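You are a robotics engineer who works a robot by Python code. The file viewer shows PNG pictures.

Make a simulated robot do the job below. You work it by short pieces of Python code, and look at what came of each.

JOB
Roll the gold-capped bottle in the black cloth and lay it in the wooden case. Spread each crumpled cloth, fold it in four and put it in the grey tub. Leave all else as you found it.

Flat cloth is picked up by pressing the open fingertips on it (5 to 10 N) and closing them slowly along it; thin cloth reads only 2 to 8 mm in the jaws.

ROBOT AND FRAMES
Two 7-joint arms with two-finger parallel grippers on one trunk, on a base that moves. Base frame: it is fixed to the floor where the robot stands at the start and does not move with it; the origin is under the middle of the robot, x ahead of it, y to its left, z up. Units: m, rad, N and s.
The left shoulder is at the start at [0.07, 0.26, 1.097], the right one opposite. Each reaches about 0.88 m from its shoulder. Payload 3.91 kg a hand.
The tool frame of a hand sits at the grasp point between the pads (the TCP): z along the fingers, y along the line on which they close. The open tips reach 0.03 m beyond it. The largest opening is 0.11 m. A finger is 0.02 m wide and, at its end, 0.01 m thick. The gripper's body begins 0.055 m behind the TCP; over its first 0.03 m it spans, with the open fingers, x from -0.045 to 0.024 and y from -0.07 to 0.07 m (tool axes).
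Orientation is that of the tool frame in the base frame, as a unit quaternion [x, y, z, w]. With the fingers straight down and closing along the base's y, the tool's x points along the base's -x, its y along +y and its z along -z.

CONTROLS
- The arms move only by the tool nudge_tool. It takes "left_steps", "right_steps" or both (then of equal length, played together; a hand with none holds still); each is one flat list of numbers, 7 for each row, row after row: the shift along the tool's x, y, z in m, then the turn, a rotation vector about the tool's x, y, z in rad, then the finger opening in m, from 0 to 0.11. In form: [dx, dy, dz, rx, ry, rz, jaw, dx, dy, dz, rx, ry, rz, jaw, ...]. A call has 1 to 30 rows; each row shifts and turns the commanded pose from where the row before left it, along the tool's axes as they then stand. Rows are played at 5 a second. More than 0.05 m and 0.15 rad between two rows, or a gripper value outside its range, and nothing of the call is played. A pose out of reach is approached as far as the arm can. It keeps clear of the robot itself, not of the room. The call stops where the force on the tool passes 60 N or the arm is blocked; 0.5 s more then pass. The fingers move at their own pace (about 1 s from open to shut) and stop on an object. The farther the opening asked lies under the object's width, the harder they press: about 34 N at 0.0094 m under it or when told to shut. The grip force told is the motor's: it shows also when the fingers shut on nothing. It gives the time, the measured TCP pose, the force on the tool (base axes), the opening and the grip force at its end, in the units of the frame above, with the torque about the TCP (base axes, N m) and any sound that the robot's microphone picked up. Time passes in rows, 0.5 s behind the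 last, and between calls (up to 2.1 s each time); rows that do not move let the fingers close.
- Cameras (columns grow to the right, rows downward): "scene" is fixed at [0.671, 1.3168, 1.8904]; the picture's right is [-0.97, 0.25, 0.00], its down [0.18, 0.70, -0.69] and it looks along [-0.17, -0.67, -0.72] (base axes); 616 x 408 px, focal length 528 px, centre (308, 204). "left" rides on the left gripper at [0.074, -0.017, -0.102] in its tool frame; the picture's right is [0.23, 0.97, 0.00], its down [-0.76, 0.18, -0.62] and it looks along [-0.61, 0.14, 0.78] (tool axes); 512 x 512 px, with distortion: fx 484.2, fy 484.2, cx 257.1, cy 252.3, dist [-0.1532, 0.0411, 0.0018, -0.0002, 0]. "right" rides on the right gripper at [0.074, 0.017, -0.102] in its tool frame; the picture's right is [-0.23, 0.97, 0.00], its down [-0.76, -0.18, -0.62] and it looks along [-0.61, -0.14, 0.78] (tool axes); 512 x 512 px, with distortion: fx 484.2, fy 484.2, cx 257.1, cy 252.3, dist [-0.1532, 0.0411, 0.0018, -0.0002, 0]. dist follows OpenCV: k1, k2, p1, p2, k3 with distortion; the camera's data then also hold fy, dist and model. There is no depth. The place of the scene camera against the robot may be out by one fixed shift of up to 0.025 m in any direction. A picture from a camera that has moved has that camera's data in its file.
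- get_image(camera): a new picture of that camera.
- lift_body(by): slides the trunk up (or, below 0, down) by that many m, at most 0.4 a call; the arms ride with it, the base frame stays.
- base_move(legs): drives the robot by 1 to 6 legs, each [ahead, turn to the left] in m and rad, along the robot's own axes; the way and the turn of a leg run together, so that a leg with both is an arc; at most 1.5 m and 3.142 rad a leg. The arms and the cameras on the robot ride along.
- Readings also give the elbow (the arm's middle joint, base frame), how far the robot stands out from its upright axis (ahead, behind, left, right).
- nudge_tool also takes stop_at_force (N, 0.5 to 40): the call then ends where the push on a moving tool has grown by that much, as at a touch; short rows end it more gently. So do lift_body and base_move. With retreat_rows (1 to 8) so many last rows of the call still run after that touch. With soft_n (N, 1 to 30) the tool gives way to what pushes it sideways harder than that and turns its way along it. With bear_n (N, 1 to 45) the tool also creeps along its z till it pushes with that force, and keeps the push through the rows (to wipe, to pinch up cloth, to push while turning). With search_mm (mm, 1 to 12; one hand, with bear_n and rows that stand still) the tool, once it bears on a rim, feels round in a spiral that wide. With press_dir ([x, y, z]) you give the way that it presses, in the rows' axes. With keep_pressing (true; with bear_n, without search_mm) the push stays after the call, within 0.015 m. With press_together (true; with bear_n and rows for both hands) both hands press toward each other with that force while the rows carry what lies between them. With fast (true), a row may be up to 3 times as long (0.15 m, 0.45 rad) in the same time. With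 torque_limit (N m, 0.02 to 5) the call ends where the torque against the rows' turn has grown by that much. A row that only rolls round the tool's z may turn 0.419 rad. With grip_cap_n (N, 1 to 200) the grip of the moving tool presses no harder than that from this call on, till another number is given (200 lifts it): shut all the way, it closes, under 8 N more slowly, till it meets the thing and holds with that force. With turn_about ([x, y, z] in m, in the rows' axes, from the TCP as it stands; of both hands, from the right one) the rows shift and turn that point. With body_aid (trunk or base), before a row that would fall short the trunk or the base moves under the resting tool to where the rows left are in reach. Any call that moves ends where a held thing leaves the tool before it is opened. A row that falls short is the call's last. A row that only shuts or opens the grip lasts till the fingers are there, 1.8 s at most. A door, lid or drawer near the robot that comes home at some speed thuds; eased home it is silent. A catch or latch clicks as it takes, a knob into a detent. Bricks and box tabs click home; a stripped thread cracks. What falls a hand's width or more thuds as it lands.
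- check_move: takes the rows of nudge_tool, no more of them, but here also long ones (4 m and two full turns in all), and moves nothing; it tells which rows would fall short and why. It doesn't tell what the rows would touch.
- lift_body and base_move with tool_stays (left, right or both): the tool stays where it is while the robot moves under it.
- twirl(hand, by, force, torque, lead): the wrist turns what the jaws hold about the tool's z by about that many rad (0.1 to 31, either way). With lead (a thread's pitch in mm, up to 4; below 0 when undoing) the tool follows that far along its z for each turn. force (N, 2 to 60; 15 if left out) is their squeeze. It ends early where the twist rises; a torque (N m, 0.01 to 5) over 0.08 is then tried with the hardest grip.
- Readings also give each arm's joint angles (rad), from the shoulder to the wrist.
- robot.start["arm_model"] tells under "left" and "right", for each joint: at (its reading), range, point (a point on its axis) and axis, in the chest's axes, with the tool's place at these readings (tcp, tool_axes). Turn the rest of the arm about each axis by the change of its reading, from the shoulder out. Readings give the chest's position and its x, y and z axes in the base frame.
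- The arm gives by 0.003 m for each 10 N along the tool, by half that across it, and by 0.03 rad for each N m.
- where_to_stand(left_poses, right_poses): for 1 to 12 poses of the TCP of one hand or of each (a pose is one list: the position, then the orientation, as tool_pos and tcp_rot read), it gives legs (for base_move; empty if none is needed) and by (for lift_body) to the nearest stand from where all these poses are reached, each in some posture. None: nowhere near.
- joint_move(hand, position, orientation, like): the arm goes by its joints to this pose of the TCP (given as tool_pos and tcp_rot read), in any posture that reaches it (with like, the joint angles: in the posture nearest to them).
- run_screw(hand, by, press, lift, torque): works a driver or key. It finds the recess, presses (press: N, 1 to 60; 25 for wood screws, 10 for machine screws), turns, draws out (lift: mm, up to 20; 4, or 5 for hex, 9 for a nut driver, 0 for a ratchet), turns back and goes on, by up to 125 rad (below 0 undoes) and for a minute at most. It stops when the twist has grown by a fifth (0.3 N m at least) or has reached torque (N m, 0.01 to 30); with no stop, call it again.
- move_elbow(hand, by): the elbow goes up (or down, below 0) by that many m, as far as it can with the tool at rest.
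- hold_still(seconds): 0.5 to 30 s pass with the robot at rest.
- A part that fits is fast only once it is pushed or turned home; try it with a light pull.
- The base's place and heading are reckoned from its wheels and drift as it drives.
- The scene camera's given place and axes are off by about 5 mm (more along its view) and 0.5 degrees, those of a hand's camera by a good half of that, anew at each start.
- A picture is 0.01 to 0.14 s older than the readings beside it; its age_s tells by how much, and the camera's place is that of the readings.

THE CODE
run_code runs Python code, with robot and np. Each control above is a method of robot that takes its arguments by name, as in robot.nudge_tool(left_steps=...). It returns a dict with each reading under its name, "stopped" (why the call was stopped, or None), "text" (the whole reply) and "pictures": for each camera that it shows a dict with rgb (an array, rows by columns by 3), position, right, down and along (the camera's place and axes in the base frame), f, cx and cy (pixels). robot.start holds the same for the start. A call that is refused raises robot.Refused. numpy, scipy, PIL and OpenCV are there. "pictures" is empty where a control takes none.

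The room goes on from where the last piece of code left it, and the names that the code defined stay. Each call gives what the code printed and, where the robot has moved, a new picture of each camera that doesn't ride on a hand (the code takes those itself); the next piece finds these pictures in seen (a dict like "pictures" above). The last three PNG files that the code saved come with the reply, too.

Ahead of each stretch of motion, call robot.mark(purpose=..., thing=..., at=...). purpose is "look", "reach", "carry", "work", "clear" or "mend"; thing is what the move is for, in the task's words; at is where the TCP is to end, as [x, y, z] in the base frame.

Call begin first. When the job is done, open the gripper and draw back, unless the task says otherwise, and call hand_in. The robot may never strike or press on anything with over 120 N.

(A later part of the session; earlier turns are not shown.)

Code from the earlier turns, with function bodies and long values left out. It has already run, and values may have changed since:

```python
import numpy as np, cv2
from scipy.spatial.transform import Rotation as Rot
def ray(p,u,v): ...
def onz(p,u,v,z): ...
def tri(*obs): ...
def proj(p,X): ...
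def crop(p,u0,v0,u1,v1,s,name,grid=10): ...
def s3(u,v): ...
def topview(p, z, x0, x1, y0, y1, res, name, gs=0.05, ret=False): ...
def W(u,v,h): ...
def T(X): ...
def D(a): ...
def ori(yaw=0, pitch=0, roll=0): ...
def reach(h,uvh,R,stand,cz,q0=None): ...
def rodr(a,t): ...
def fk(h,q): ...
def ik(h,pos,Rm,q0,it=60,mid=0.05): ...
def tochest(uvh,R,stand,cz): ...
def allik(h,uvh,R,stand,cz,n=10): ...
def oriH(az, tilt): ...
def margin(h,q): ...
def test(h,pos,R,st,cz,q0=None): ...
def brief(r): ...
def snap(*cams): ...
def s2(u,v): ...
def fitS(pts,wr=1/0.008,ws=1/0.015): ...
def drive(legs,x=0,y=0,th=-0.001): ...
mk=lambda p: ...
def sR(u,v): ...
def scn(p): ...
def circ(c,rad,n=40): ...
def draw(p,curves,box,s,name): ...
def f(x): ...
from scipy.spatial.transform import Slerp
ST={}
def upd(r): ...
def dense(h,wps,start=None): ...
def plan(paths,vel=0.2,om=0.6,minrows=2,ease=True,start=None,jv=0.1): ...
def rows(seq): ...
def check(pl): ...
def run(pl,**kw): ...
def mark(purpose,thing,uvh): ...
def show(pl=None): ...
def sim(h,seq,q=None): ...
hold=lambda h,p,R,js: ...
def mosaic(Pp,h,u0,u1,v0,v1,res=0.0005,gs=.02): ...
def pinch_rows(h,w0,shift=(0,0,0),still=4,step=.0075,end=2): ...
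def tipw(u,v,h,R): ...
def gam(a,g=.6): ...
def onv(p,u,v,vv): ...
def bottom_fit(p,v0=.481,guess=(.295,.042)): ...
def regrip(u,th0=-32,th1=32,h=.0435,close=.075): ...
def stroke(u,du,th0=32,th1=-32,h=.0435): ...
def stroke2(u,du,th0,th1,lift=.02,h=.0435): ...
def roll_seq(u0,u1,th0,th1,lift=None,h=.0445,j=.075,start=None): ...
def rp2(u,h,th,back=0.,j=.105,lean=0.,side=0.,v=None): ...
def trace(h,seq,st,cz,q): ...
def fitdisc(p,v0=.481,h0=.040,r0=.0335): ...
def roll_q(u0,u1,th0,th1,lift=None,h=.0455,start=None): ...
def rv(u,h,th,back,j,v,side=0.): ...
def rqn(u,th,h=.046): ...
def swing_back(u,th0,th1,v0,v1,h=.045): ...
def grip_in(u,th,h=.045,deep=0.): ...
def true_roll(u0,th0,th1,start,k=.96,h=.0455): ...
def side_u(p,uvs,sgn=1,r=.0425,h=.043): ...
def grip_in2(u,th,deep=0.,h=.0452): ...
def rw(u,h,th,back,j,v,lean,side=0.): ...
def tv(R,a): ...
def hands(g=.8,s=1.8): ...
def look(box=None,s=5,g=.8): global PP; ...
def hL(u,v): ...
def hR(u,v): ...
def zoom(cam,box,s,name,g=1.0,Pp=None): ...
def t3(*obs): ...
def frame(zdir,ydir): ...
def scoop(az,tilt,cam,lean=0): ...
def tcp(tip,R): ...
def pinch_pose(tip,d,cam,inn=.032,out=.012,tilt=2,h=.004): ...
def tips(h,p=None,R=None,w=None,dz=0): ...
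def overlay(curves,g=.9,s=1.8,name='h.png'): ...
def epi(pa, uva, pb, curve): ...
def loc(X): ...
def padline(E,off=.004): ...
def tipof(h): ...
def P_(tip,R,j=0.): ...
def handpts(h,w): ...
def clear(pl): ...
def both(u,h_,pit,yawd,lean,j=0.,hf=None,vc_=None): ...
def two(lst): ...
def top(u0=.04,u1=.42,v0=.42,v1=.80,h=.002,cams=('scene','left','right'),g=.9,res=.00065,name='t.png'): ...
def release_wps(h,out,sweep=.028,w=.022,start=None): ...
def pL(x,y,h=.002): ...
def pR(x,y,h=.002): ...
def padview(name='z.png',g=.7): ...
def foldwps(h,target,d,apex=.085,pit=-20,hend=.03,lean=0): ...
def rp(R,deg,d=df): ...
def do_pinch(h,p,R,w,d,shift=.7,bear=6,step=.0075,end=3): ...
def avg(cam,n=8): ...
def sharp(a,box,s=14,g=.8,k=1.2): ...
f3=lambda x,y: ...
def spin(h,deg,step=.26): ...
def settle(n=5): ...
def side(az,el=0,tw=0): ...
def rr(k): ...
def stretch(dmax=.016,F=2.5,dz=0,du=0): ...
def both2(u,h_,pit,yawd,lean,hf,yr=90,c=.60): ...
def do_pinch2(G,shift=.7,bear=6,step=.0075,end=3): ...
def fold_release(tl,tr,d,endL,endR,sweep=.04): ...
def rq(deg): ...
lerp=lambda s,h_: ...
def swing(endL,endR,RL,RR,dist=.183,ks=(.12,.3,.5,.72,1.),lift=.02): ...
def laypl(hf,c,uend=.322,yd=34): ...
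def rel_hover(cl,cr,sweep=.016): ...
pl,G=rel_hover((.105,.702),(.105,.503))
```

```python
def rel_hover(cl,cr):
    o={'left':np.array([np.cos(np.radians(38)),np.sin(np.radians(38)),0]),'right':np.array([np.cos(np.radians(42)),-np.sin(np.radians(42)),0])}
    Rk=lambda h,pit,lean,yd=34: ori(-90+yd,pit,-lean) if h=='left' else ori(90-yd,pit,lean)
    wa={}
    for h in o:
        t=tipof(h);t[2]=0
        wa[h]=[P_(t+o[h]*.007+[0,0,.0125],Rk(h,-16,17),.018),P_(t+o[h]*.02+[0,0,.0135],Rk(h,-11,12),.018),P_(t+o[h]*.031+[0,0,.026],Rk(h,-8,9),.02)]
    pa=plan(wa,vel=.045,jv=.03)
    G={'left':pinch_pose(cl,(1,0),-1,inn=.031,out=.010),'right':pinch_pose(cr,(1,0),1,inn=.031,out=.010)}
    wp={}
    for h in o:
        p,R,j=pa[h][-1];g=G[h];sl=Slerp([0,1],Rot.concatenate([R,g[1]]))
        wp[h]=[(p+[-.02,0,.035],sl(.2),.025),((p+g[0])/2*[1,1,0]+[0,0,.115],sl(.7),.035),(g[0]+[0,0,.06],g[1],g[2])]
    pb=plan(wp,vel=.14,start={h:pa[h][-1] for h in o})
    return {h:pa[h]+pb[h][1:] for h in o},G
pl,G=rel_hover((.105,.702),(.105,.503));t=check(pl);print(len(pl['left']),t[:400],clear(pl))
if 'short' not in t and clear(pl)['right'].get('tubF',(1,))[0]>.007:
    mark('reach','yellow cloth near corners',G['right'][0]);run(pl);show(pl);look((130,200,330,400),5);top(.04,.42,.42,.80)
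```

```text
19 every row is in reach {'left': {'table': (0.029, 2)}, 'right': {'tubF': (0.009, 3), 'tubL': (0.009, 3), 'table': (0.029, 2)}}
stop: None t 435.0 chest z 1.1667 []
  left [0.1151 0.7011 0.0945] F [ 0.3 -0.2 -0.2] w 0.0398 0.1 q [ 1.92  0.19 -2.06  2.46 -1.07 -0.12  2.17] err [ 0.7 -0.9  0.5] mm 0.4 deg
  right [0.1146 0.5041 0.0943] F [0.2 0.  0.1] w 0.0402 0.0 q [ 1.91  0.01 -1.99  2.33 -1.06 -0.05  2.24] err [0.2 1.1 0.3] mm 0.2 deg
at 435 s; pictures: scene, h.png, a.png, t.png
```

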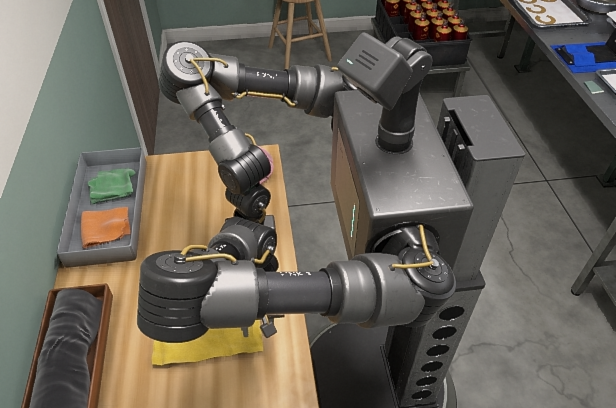

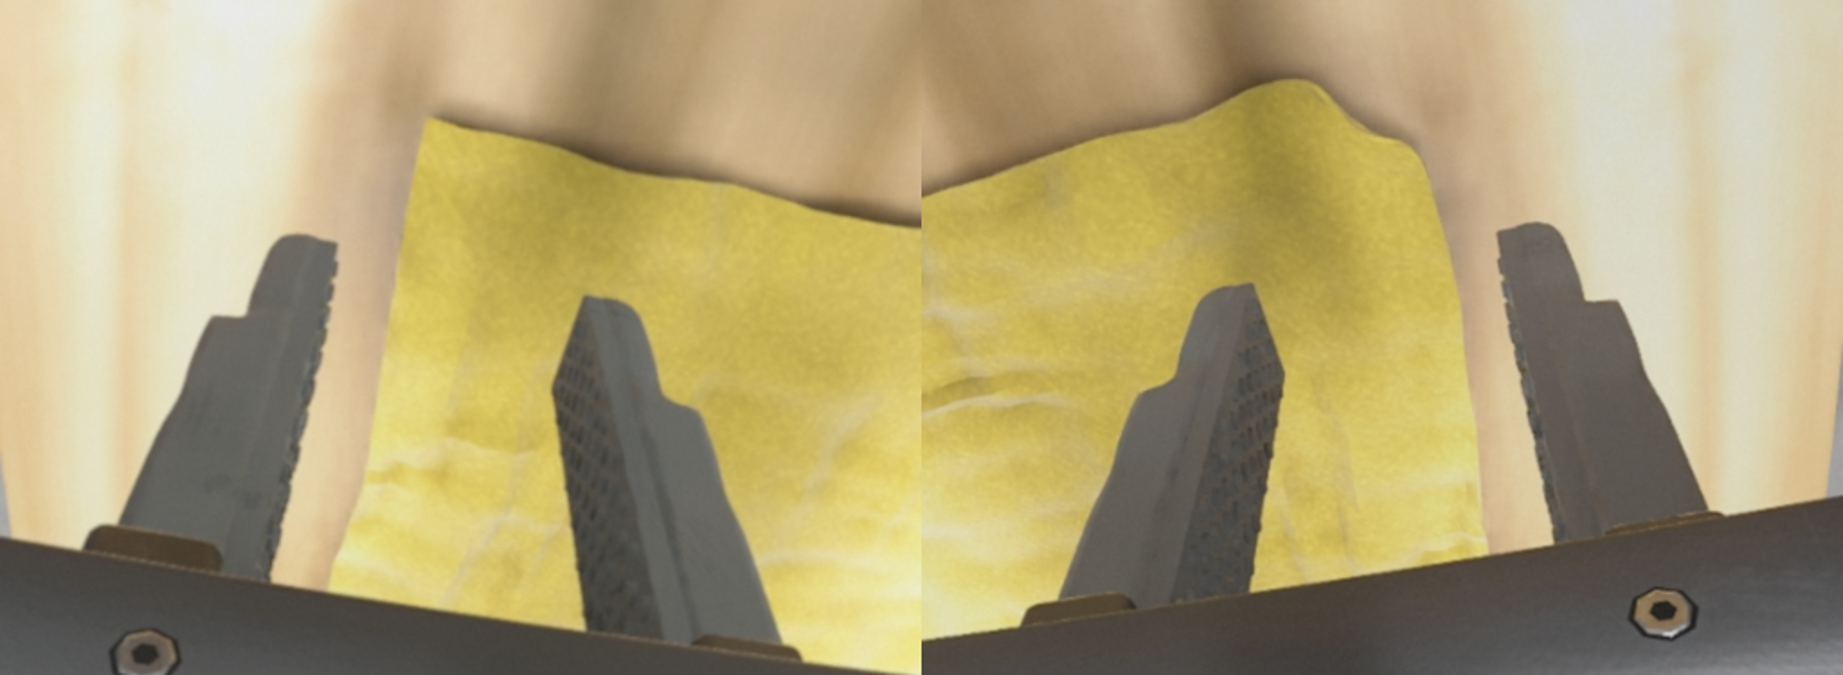

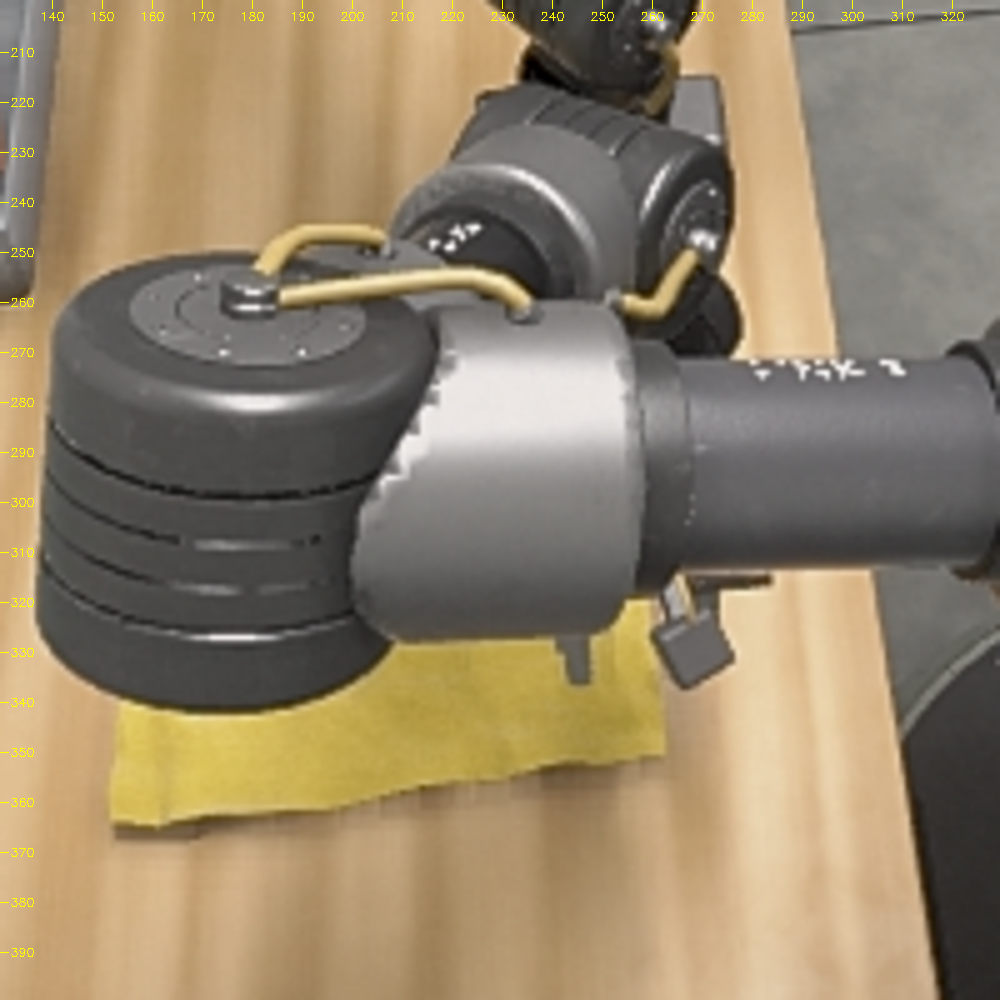

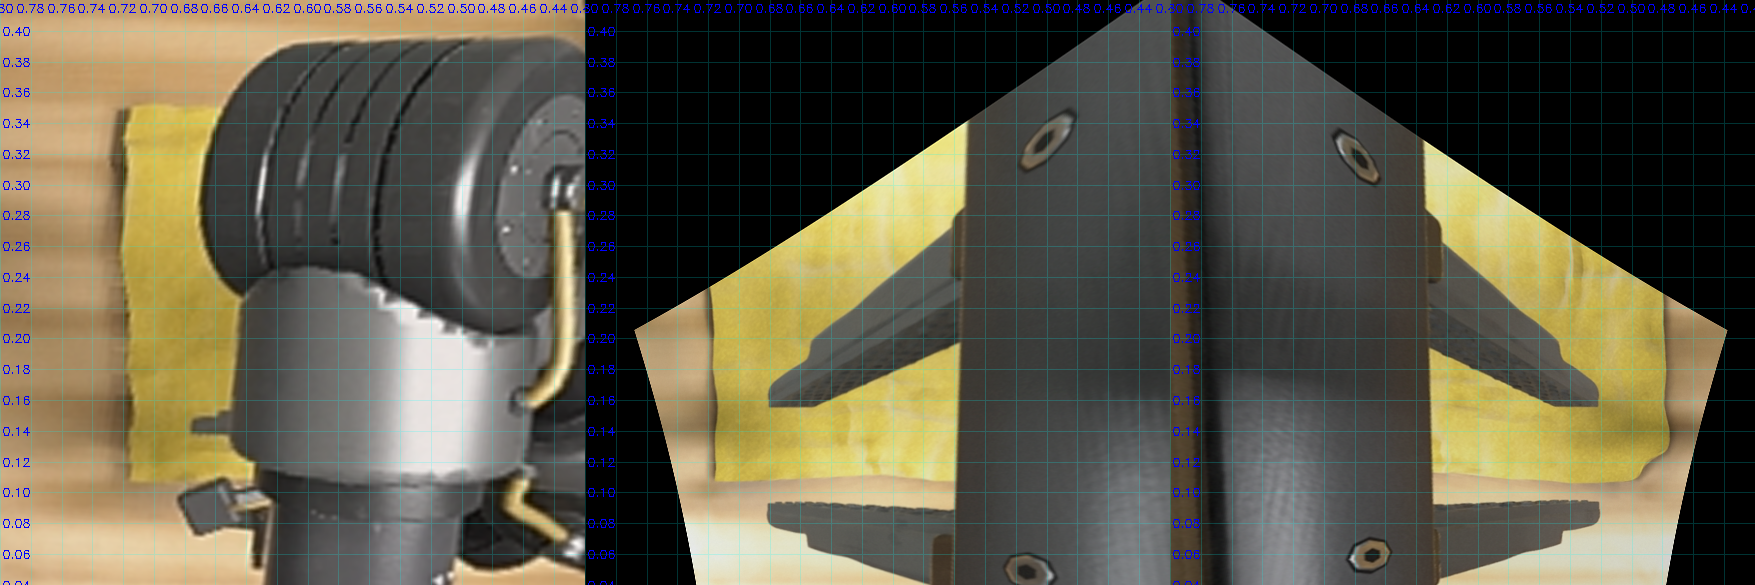

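```python
print(pL(430,118),pR(1462,330),pR(1420,155),pR(1300,80))
G={'left':pinch_pose((.108,.700),(1,0),-1,inn=.031,out=.010),'right':pinch_pose((.107,.508),(1,0),1,inn=.031,out=.010)}
do_pinch2(G);look()
```

```text
[0.10840833 0.71574126 0.002     ] [0.10713258 0.54701953 0.002     ] [0.10809184 0.49920905 0.002     ] [0.13006254 0.47661387 0.002     ]
stop: None t 439.1 chest z 1.1664 []
  left [0.1308 0.6997 0.0315] F [-1.7  0.5  7.5] w 0.0073 4.3 q [ 1.75  0.19 -2.15  2.32 -1.05 -0.24  2.01] err [-0.7 -0.2 -3.3] mm 0.2 deg
  right [0.1298 0.5079 0.0317] F [-0.3  0.2  2.3] w 0.0025 24.8 q [ 1.76 -0.01 -2.1   2.2  -1.04 -0.17  2.12] err [-1.4  0.3 -2.8] mm 0.4 deg
[[-1.31, 0.19, 5.94], [-1.21, 0.28, 5.91]]
at 439 s; pictures: scene, h.png
```

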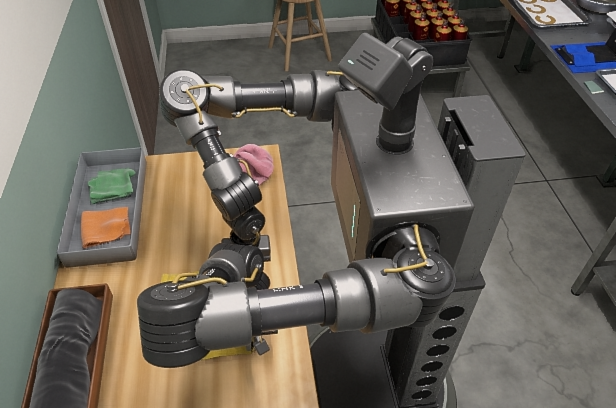

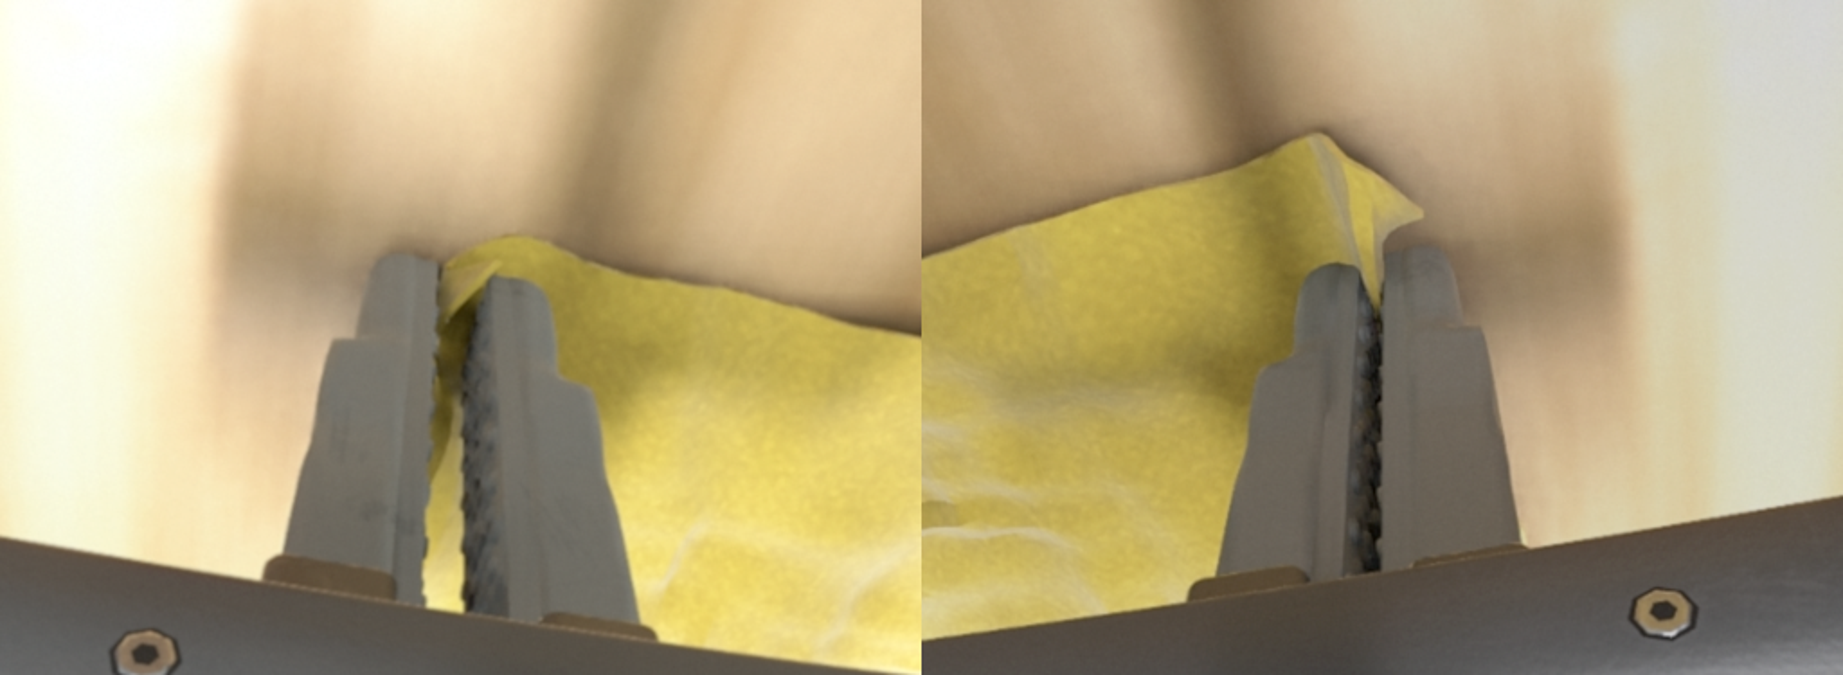

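```python
sq={h:[(ST[h]['p'],ST[h]['R'],0.)]*3 for h in('left','right')}
run(sq);show();look()
```

```text
stop: None t 439.6 chest z 1.1664 []
  left [0.131  0.6997 0.0316] F [-1.2  0.1  5.6] w 0.0072 4.2 q [ 1.75  0.19 -2.15  2.32 -1.05 -0.24  2.01] 
  right [0.13   0.508  0.0316] F [-0.6  0.1  3.7] w 0.0025 24.1 q [ 1.76 -0.01 -2.1   2.2  -1.04 -0.17  2.12]
at 440 s; pictures: scene, h.png
```

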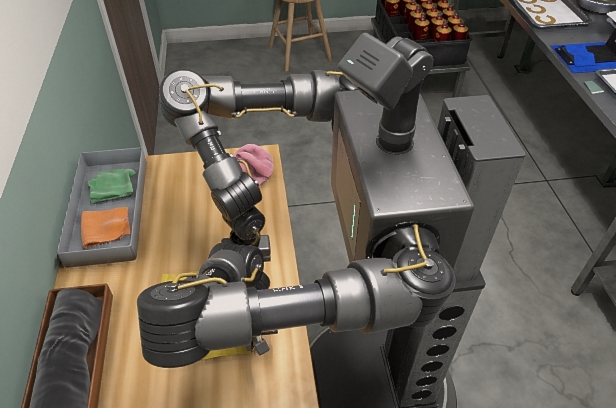

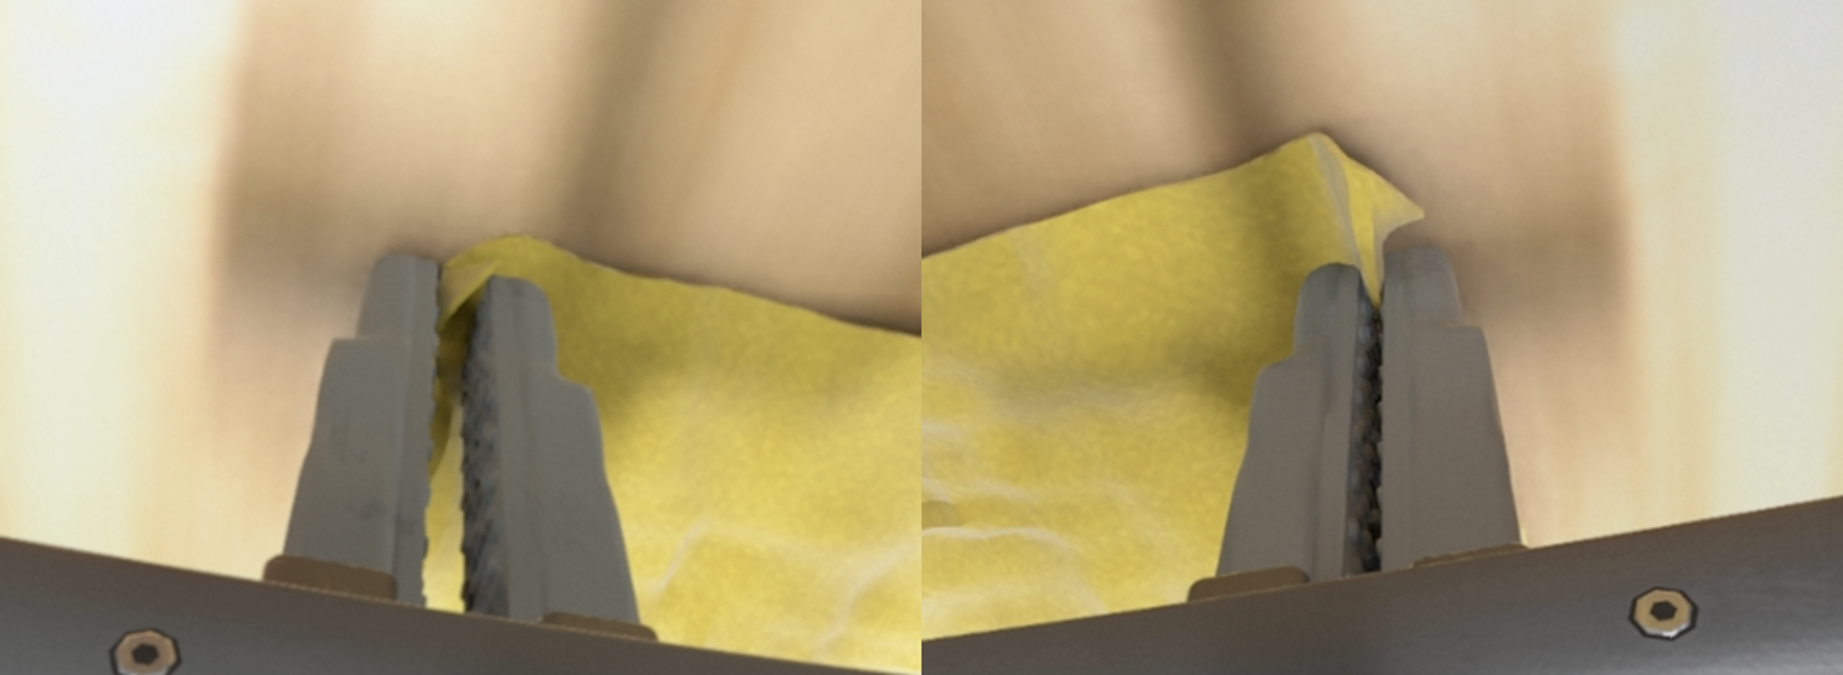

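```python
sq={h:[(ST[h]['p']+[0,0,z*(1 if h=='left' else .5)],ST[h]['R'],0.) for z in(0,.0007,.0013,.0013,.0013)] for h in('left','right')}
run(sq);show();look()
```

```text
stop: None t 440.5 chest z 1.1663 []
  left [0.1314 0.6997 0.0319] F [0.2 0.  0.6] w 0.0023 28.8 q [ 1.75  0.19 -2.15  2.32 -1.05 -0.24  2.01] 
  right [0.1303 0.5081 0.0316] F [-0.7  0.1  3.5] w 0.0025 25.1 q [ 1.76 -0.01 -2.1   2.2  -1.04 -0.17  2.12]
at 441 s; pictures: scene, h.png
```

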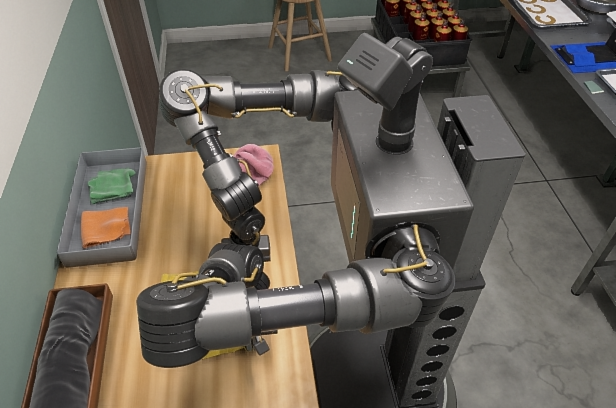

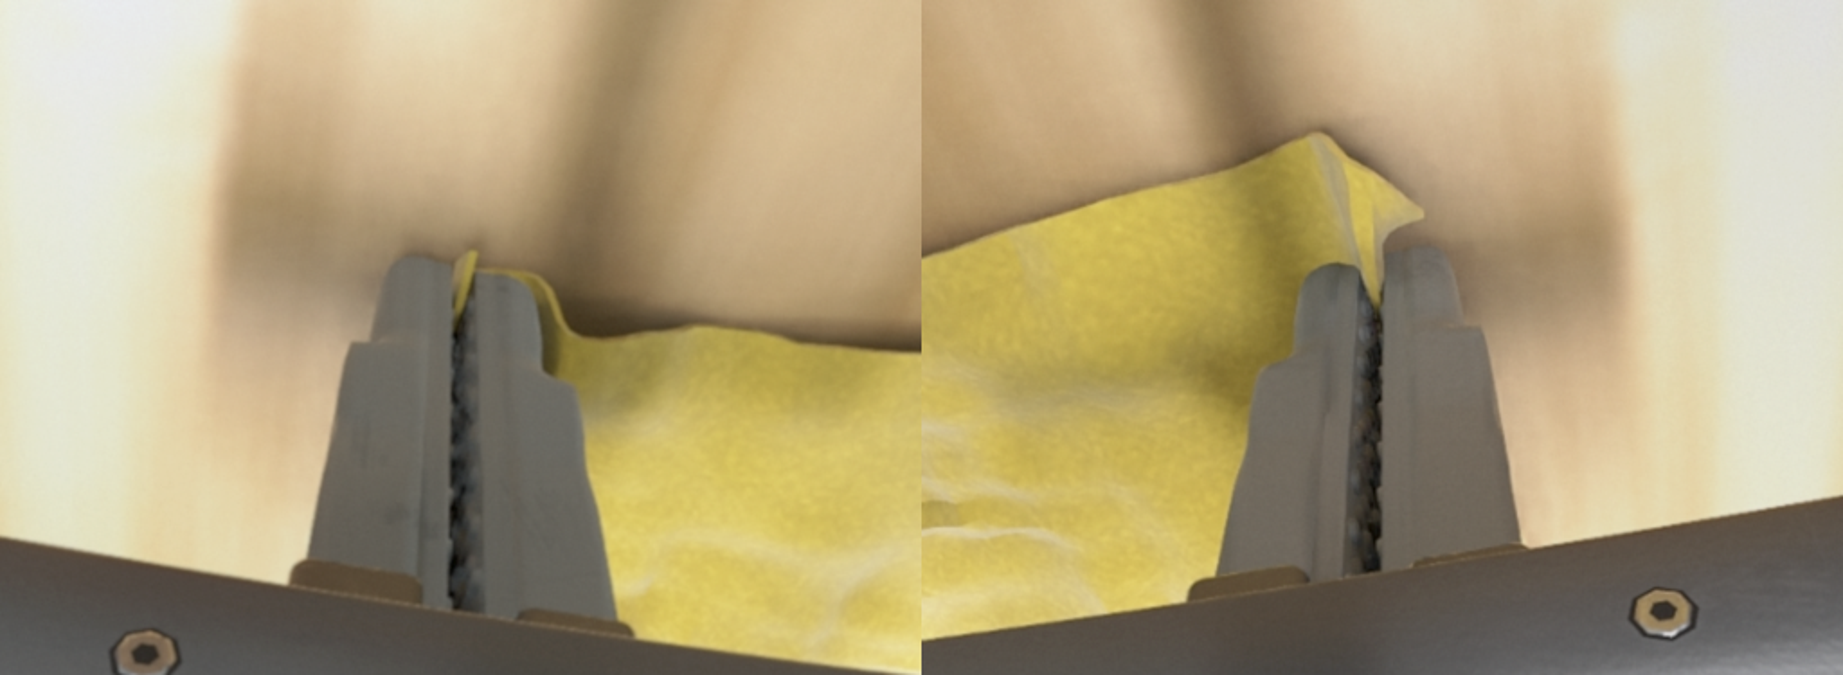

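```python
dc=np.array([1.,0.]);tL=np.array([.323,.702]);tR=np.array([.318,.507])
pl=plan({'left':foldwps('left',tL,dc,apex=.088,pit=-26,lean=-4),'right':foldwps('right',tR,dc,apex=.088,pit=-26,lean=4)},vel=.11)
t=check(pl);print(len(pl['left']),t[:300],clear(pl))
if 'short' not in t:
    mark('work','yellow cloth (first fold)',pl['right'][-1][0]);run(pl);show(pl);look((130,230,300,400),6);top(.16,.42,.42,.80)
```

```text
14 every row is in reach {'left': {}, 'right': {}}
stop: None t 443.7 chest z 1.1667 []
  left [0.322  0.7037 0.0575] F [ 0.3 -1.1 -0.3] w 0.0023 28.7 q [ 1.74  0.08 -2.3   1.19 -1.09  0.82  1.08] err [ 0.1 -0.2  0.2] mm 0.5 deg
  right [0.3179 0.5042 0.0566] F [0.5 0.6 0.1] w 0.0026 24.5 q [ 1.73 -0.07 -2.31  1.1  -1.04  0.88  1.19] err [ 0.7 -1.1 -0.7] mm 0.3 deg
at 444 s; pictures: scene, h.png, a.png, t.png
```

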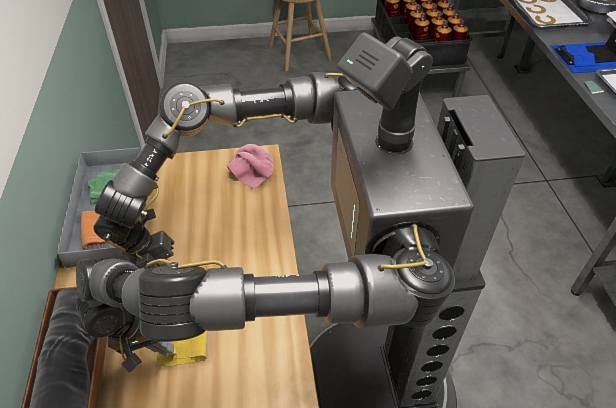

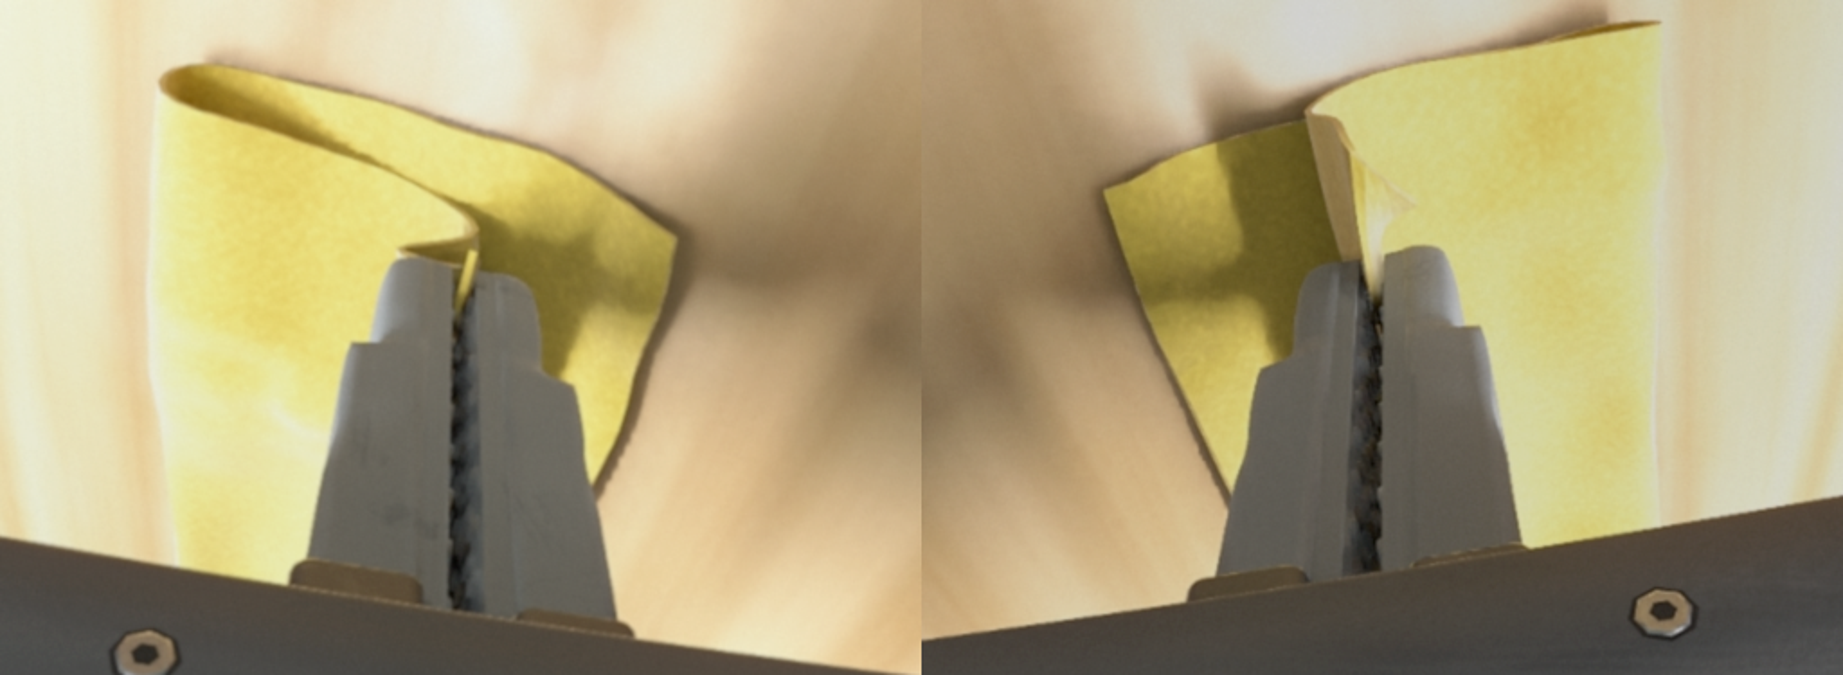

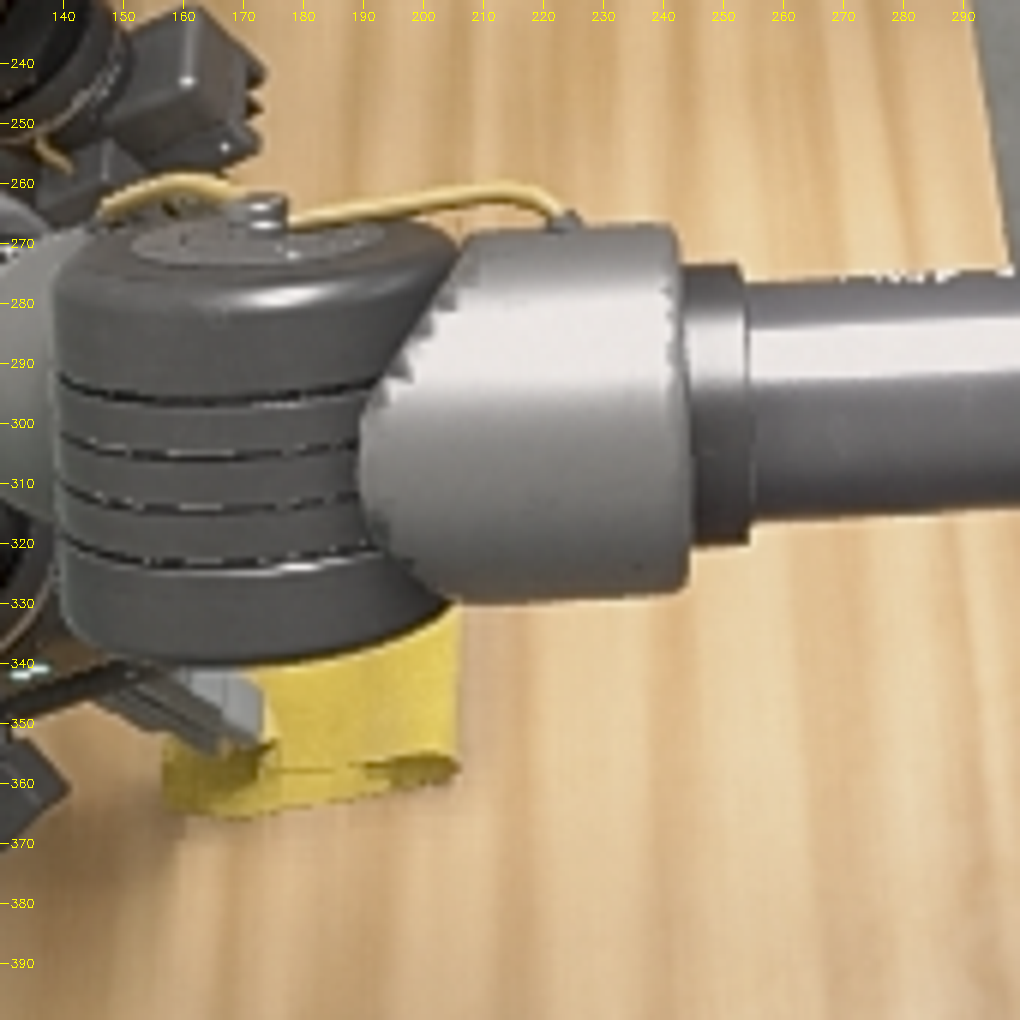

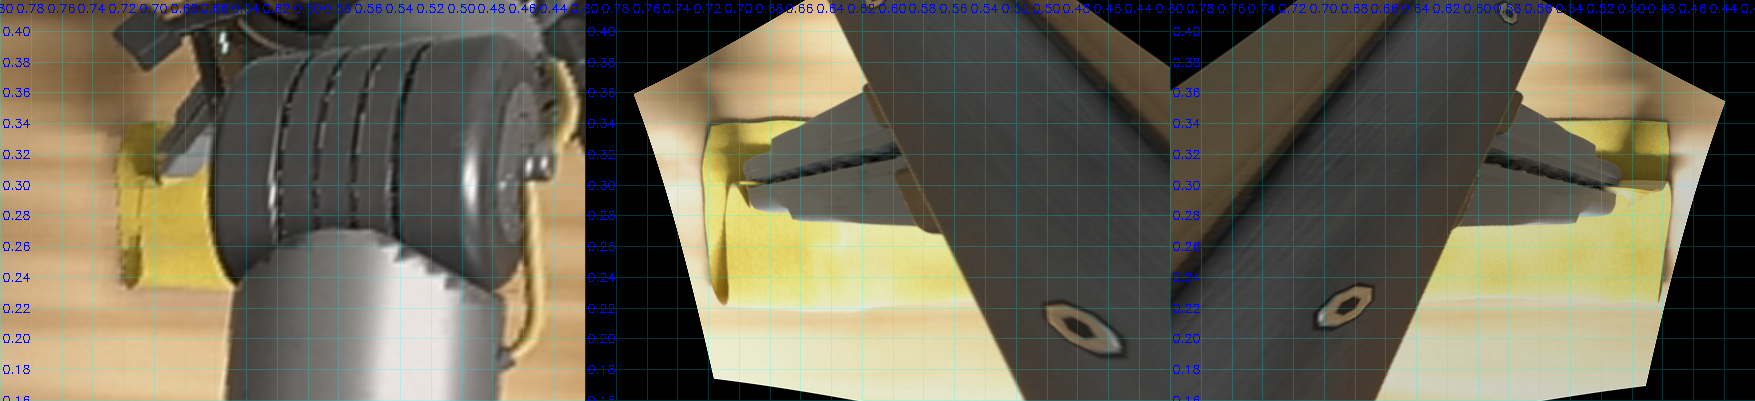

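```python
tL=np.array([.316,.703]);tR=np.array([.316,.507])
p1,pc=fold_release(tL,tR,dc,(.355,.70,.06),(.35,.50,.06))
full={h:p1[h]+pc[h][1:] for h in p1};print(len(full['left']),check(full)[:300],clear(full))
for cam in(1,-1):
    g=pinch_pose((.285,.477),(0,1),cam,inn=.036,out=.009,tilt=3,h=.006);print(cam,g[0],tv(g[1],[1,0,0]).round(2))
print(ST['left']['R'].as_quat())
```

```text
14 every row is in reach {'left': {}, 'right': {}}
1 [0.285      0.48892992 0.03595889] [ 1. -0. -0.]
-1 [0.285      0.48892992 0.03595889] [-1. -0. -0.]
[ 0.73462911  0.64567402 -0.16291775 -0.1299344 ]
at 444 s; pictures: scene
```

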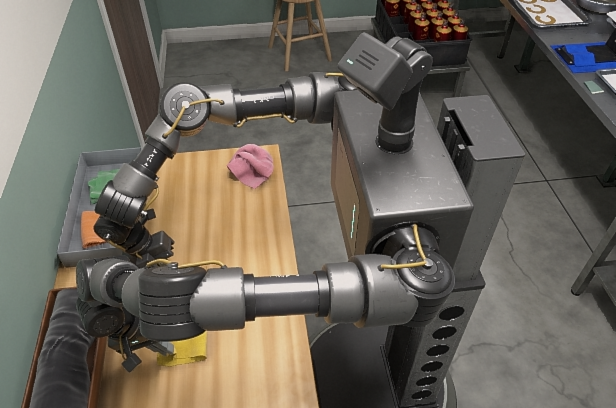

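```python
g2=pinch_pose((.285,.477),(0,1),1,inn=.036,out=.009,tilt=3,h=.006)
st={h:pc[h][-1] for h in pc}
wl=[(np.array([.335,.65,.125]),ori(-115,-5,-2),.04),(np.array([.295,.55,.125]),ori(-160,0,1),.045),(g2[0]+[0,0,.06],g2[1],g2[2])]
wr=[(np.array([.33,.44,.135]),ori(100,-5,2),.035),(np.array([.30,.33,.155]),ori(125,0,2),.04),(np.array([.29,.28,.16]),ori(140,0,0),.045)]
pd=plan({'left':wl,'right':wr},vel=.15,start=st)
full2={h:full[h]+pd[h][1:] for h in full};t=check(full2);print(len(full2['left']),t[:400],clear(full2))
if 'short' not in t:
    run(full2);show(full2);look((130,230,300,400),6);top(.16,.42,.42,.80)
```

```text
28 every row is in reach {'left': {}, 'right': {}}
stop: None t 449.6 chest z 1.167 []
  left [0.286  0.4895 0.0962] F [ 0.2  0.  -0.3] w 0.0434 0.0 q [ 1.86 -0.33 -2.12  1.27 -1.08  0.45  0.04] err [1.  0.6 0.2] mm 0.3 deg
  right [0.289  0.2804 0.1593] F [0.1 0.  0.2] w 0.0442 0.1 q [ 2.09  0.61 -2.22  1.9  -1.13  0.29  0.35] err [-1.   0.4 -0.7] mm 0.2 deg
at 450 s; pictures: scene, h.png, a.png, t.png
```

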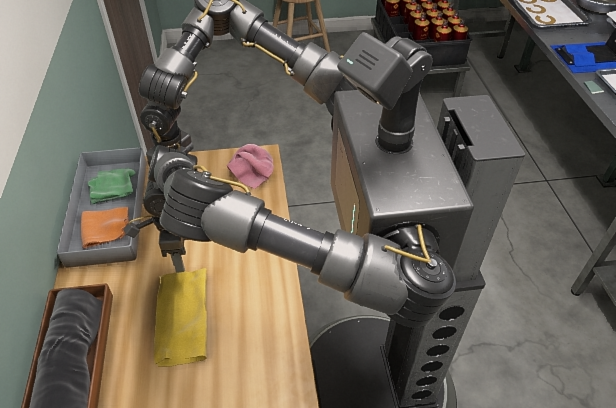

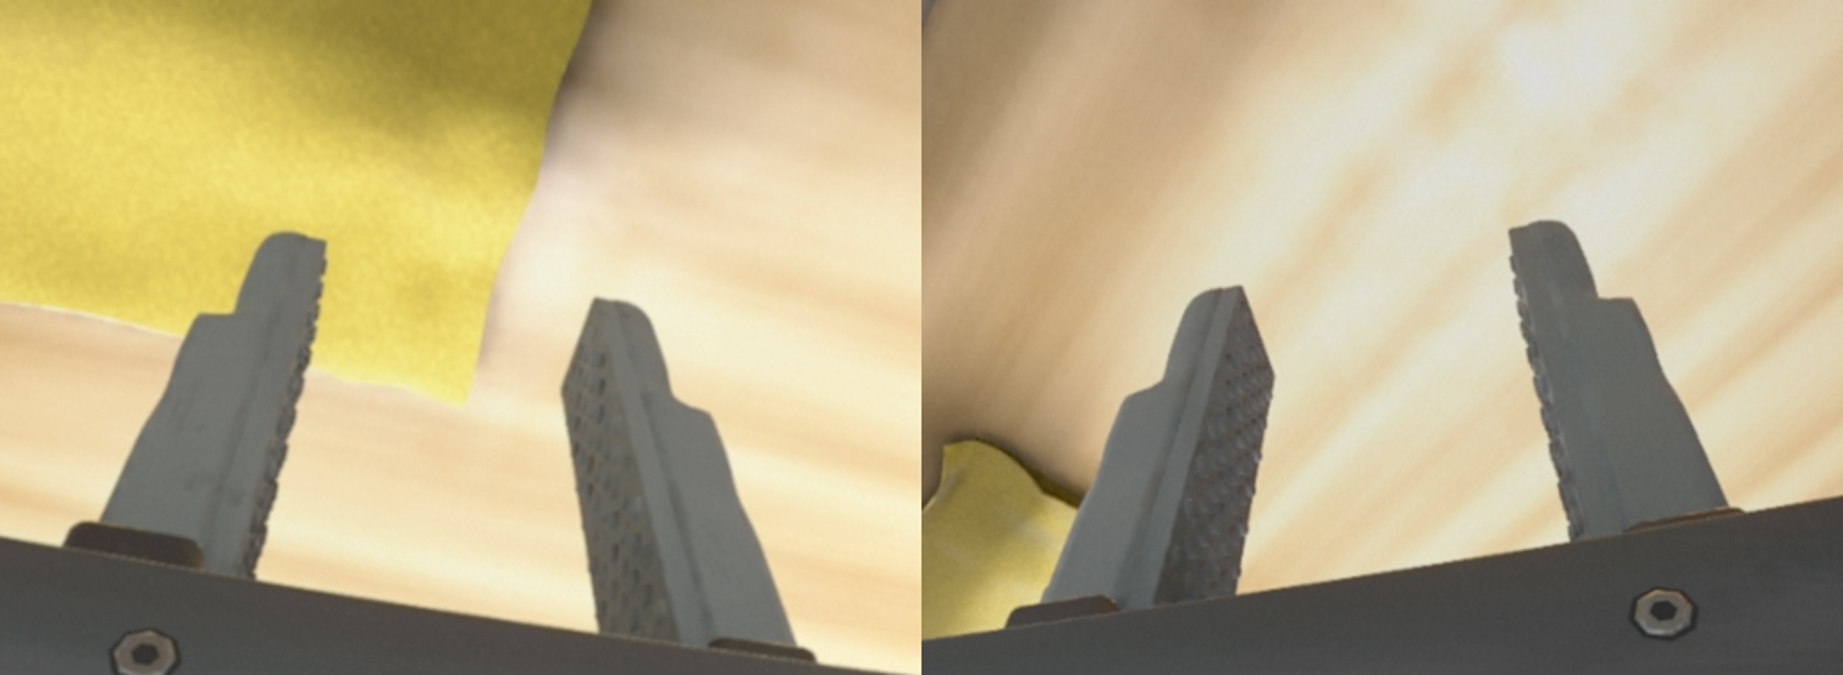

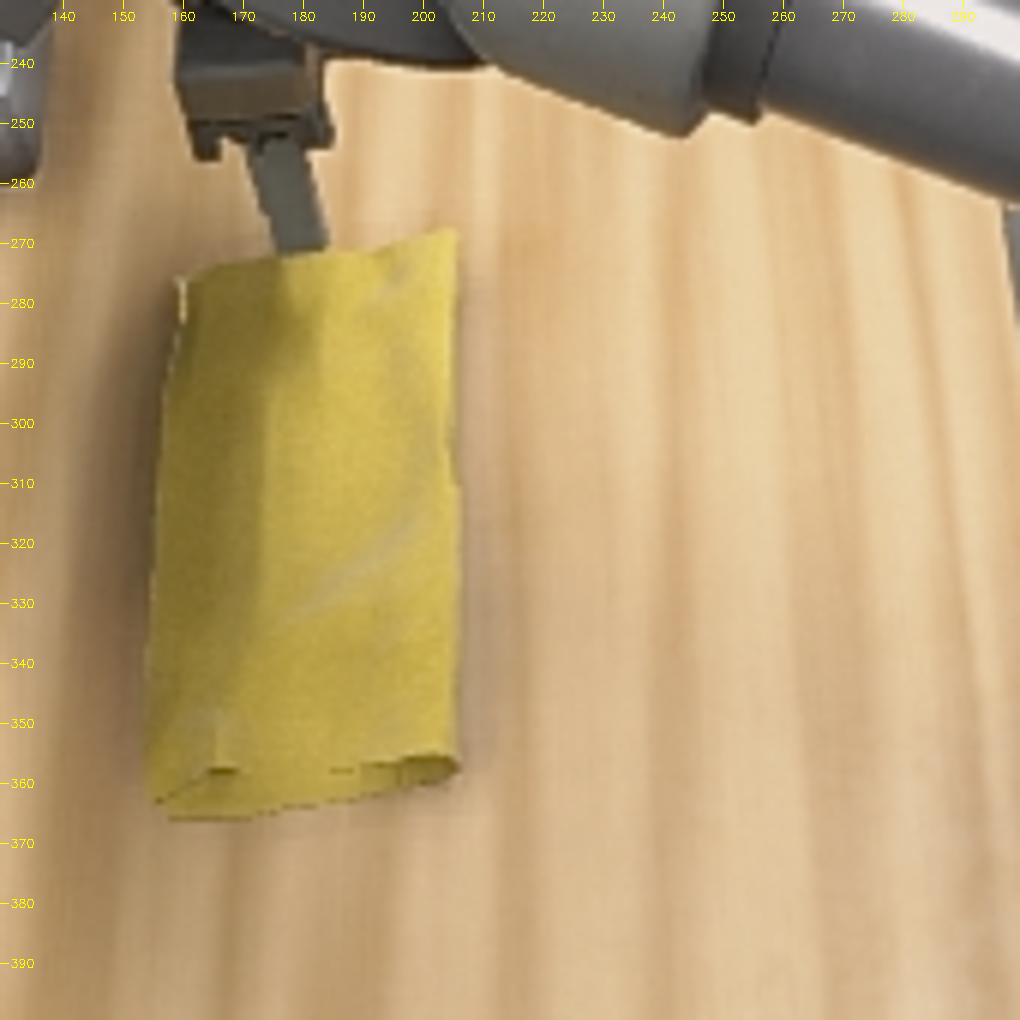

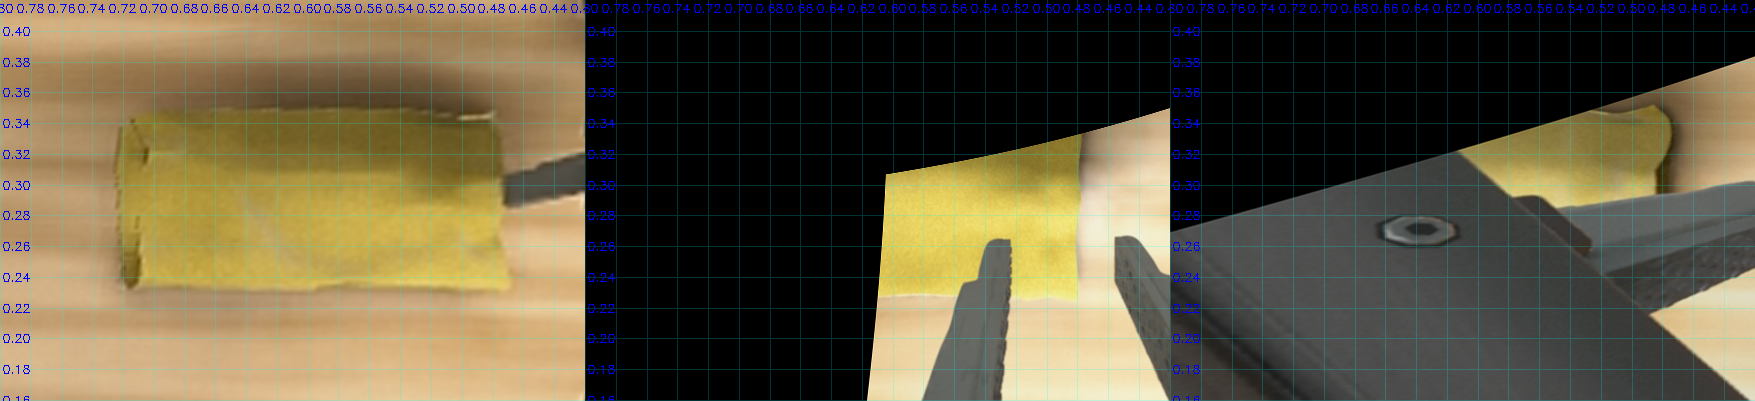

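```python
g2=pinch_pose((.288,.4795),(0,1),1,inn=.037,out=.009,tilt=3,h=.006)
mark('reach','yellow cloth right end',g2[0])
do_pinch('left',*g2,end=4)
if ST['left']['w']>.007 or ST['r']['left_grasp_force']<12:
    sq={'left':[(ST['left']['p']+[0,0,z],ST['left']['R'],0.) for z in(0,.0006,.0012,.0012,.0012)]};run(sq);show()
look((130,230,300,400),6)
```

```text
stop: None t 453.8 chest z 1.1679 []
  left [0.2876 0.5078 0.0322] F [-0.9 -1.4  6.1] w 0.0031 29.8 q [ 1.7  -0.28 -2.1   1.25 -1.11  0.28 -0.02] err [ 0.2  0.1 -4.7] mm 0.4 deg
  right [0.289  0.2803 0.16  ] F [0.1 0.1 0.1] w 0.0442 0.0 q [ 2.08  0.61 -2.22  1.9  -1.13  0.29  0.35] 
[-0.54, -1.48, 6.03]
at 454 s; pictures: scene, h.png, a.png
```

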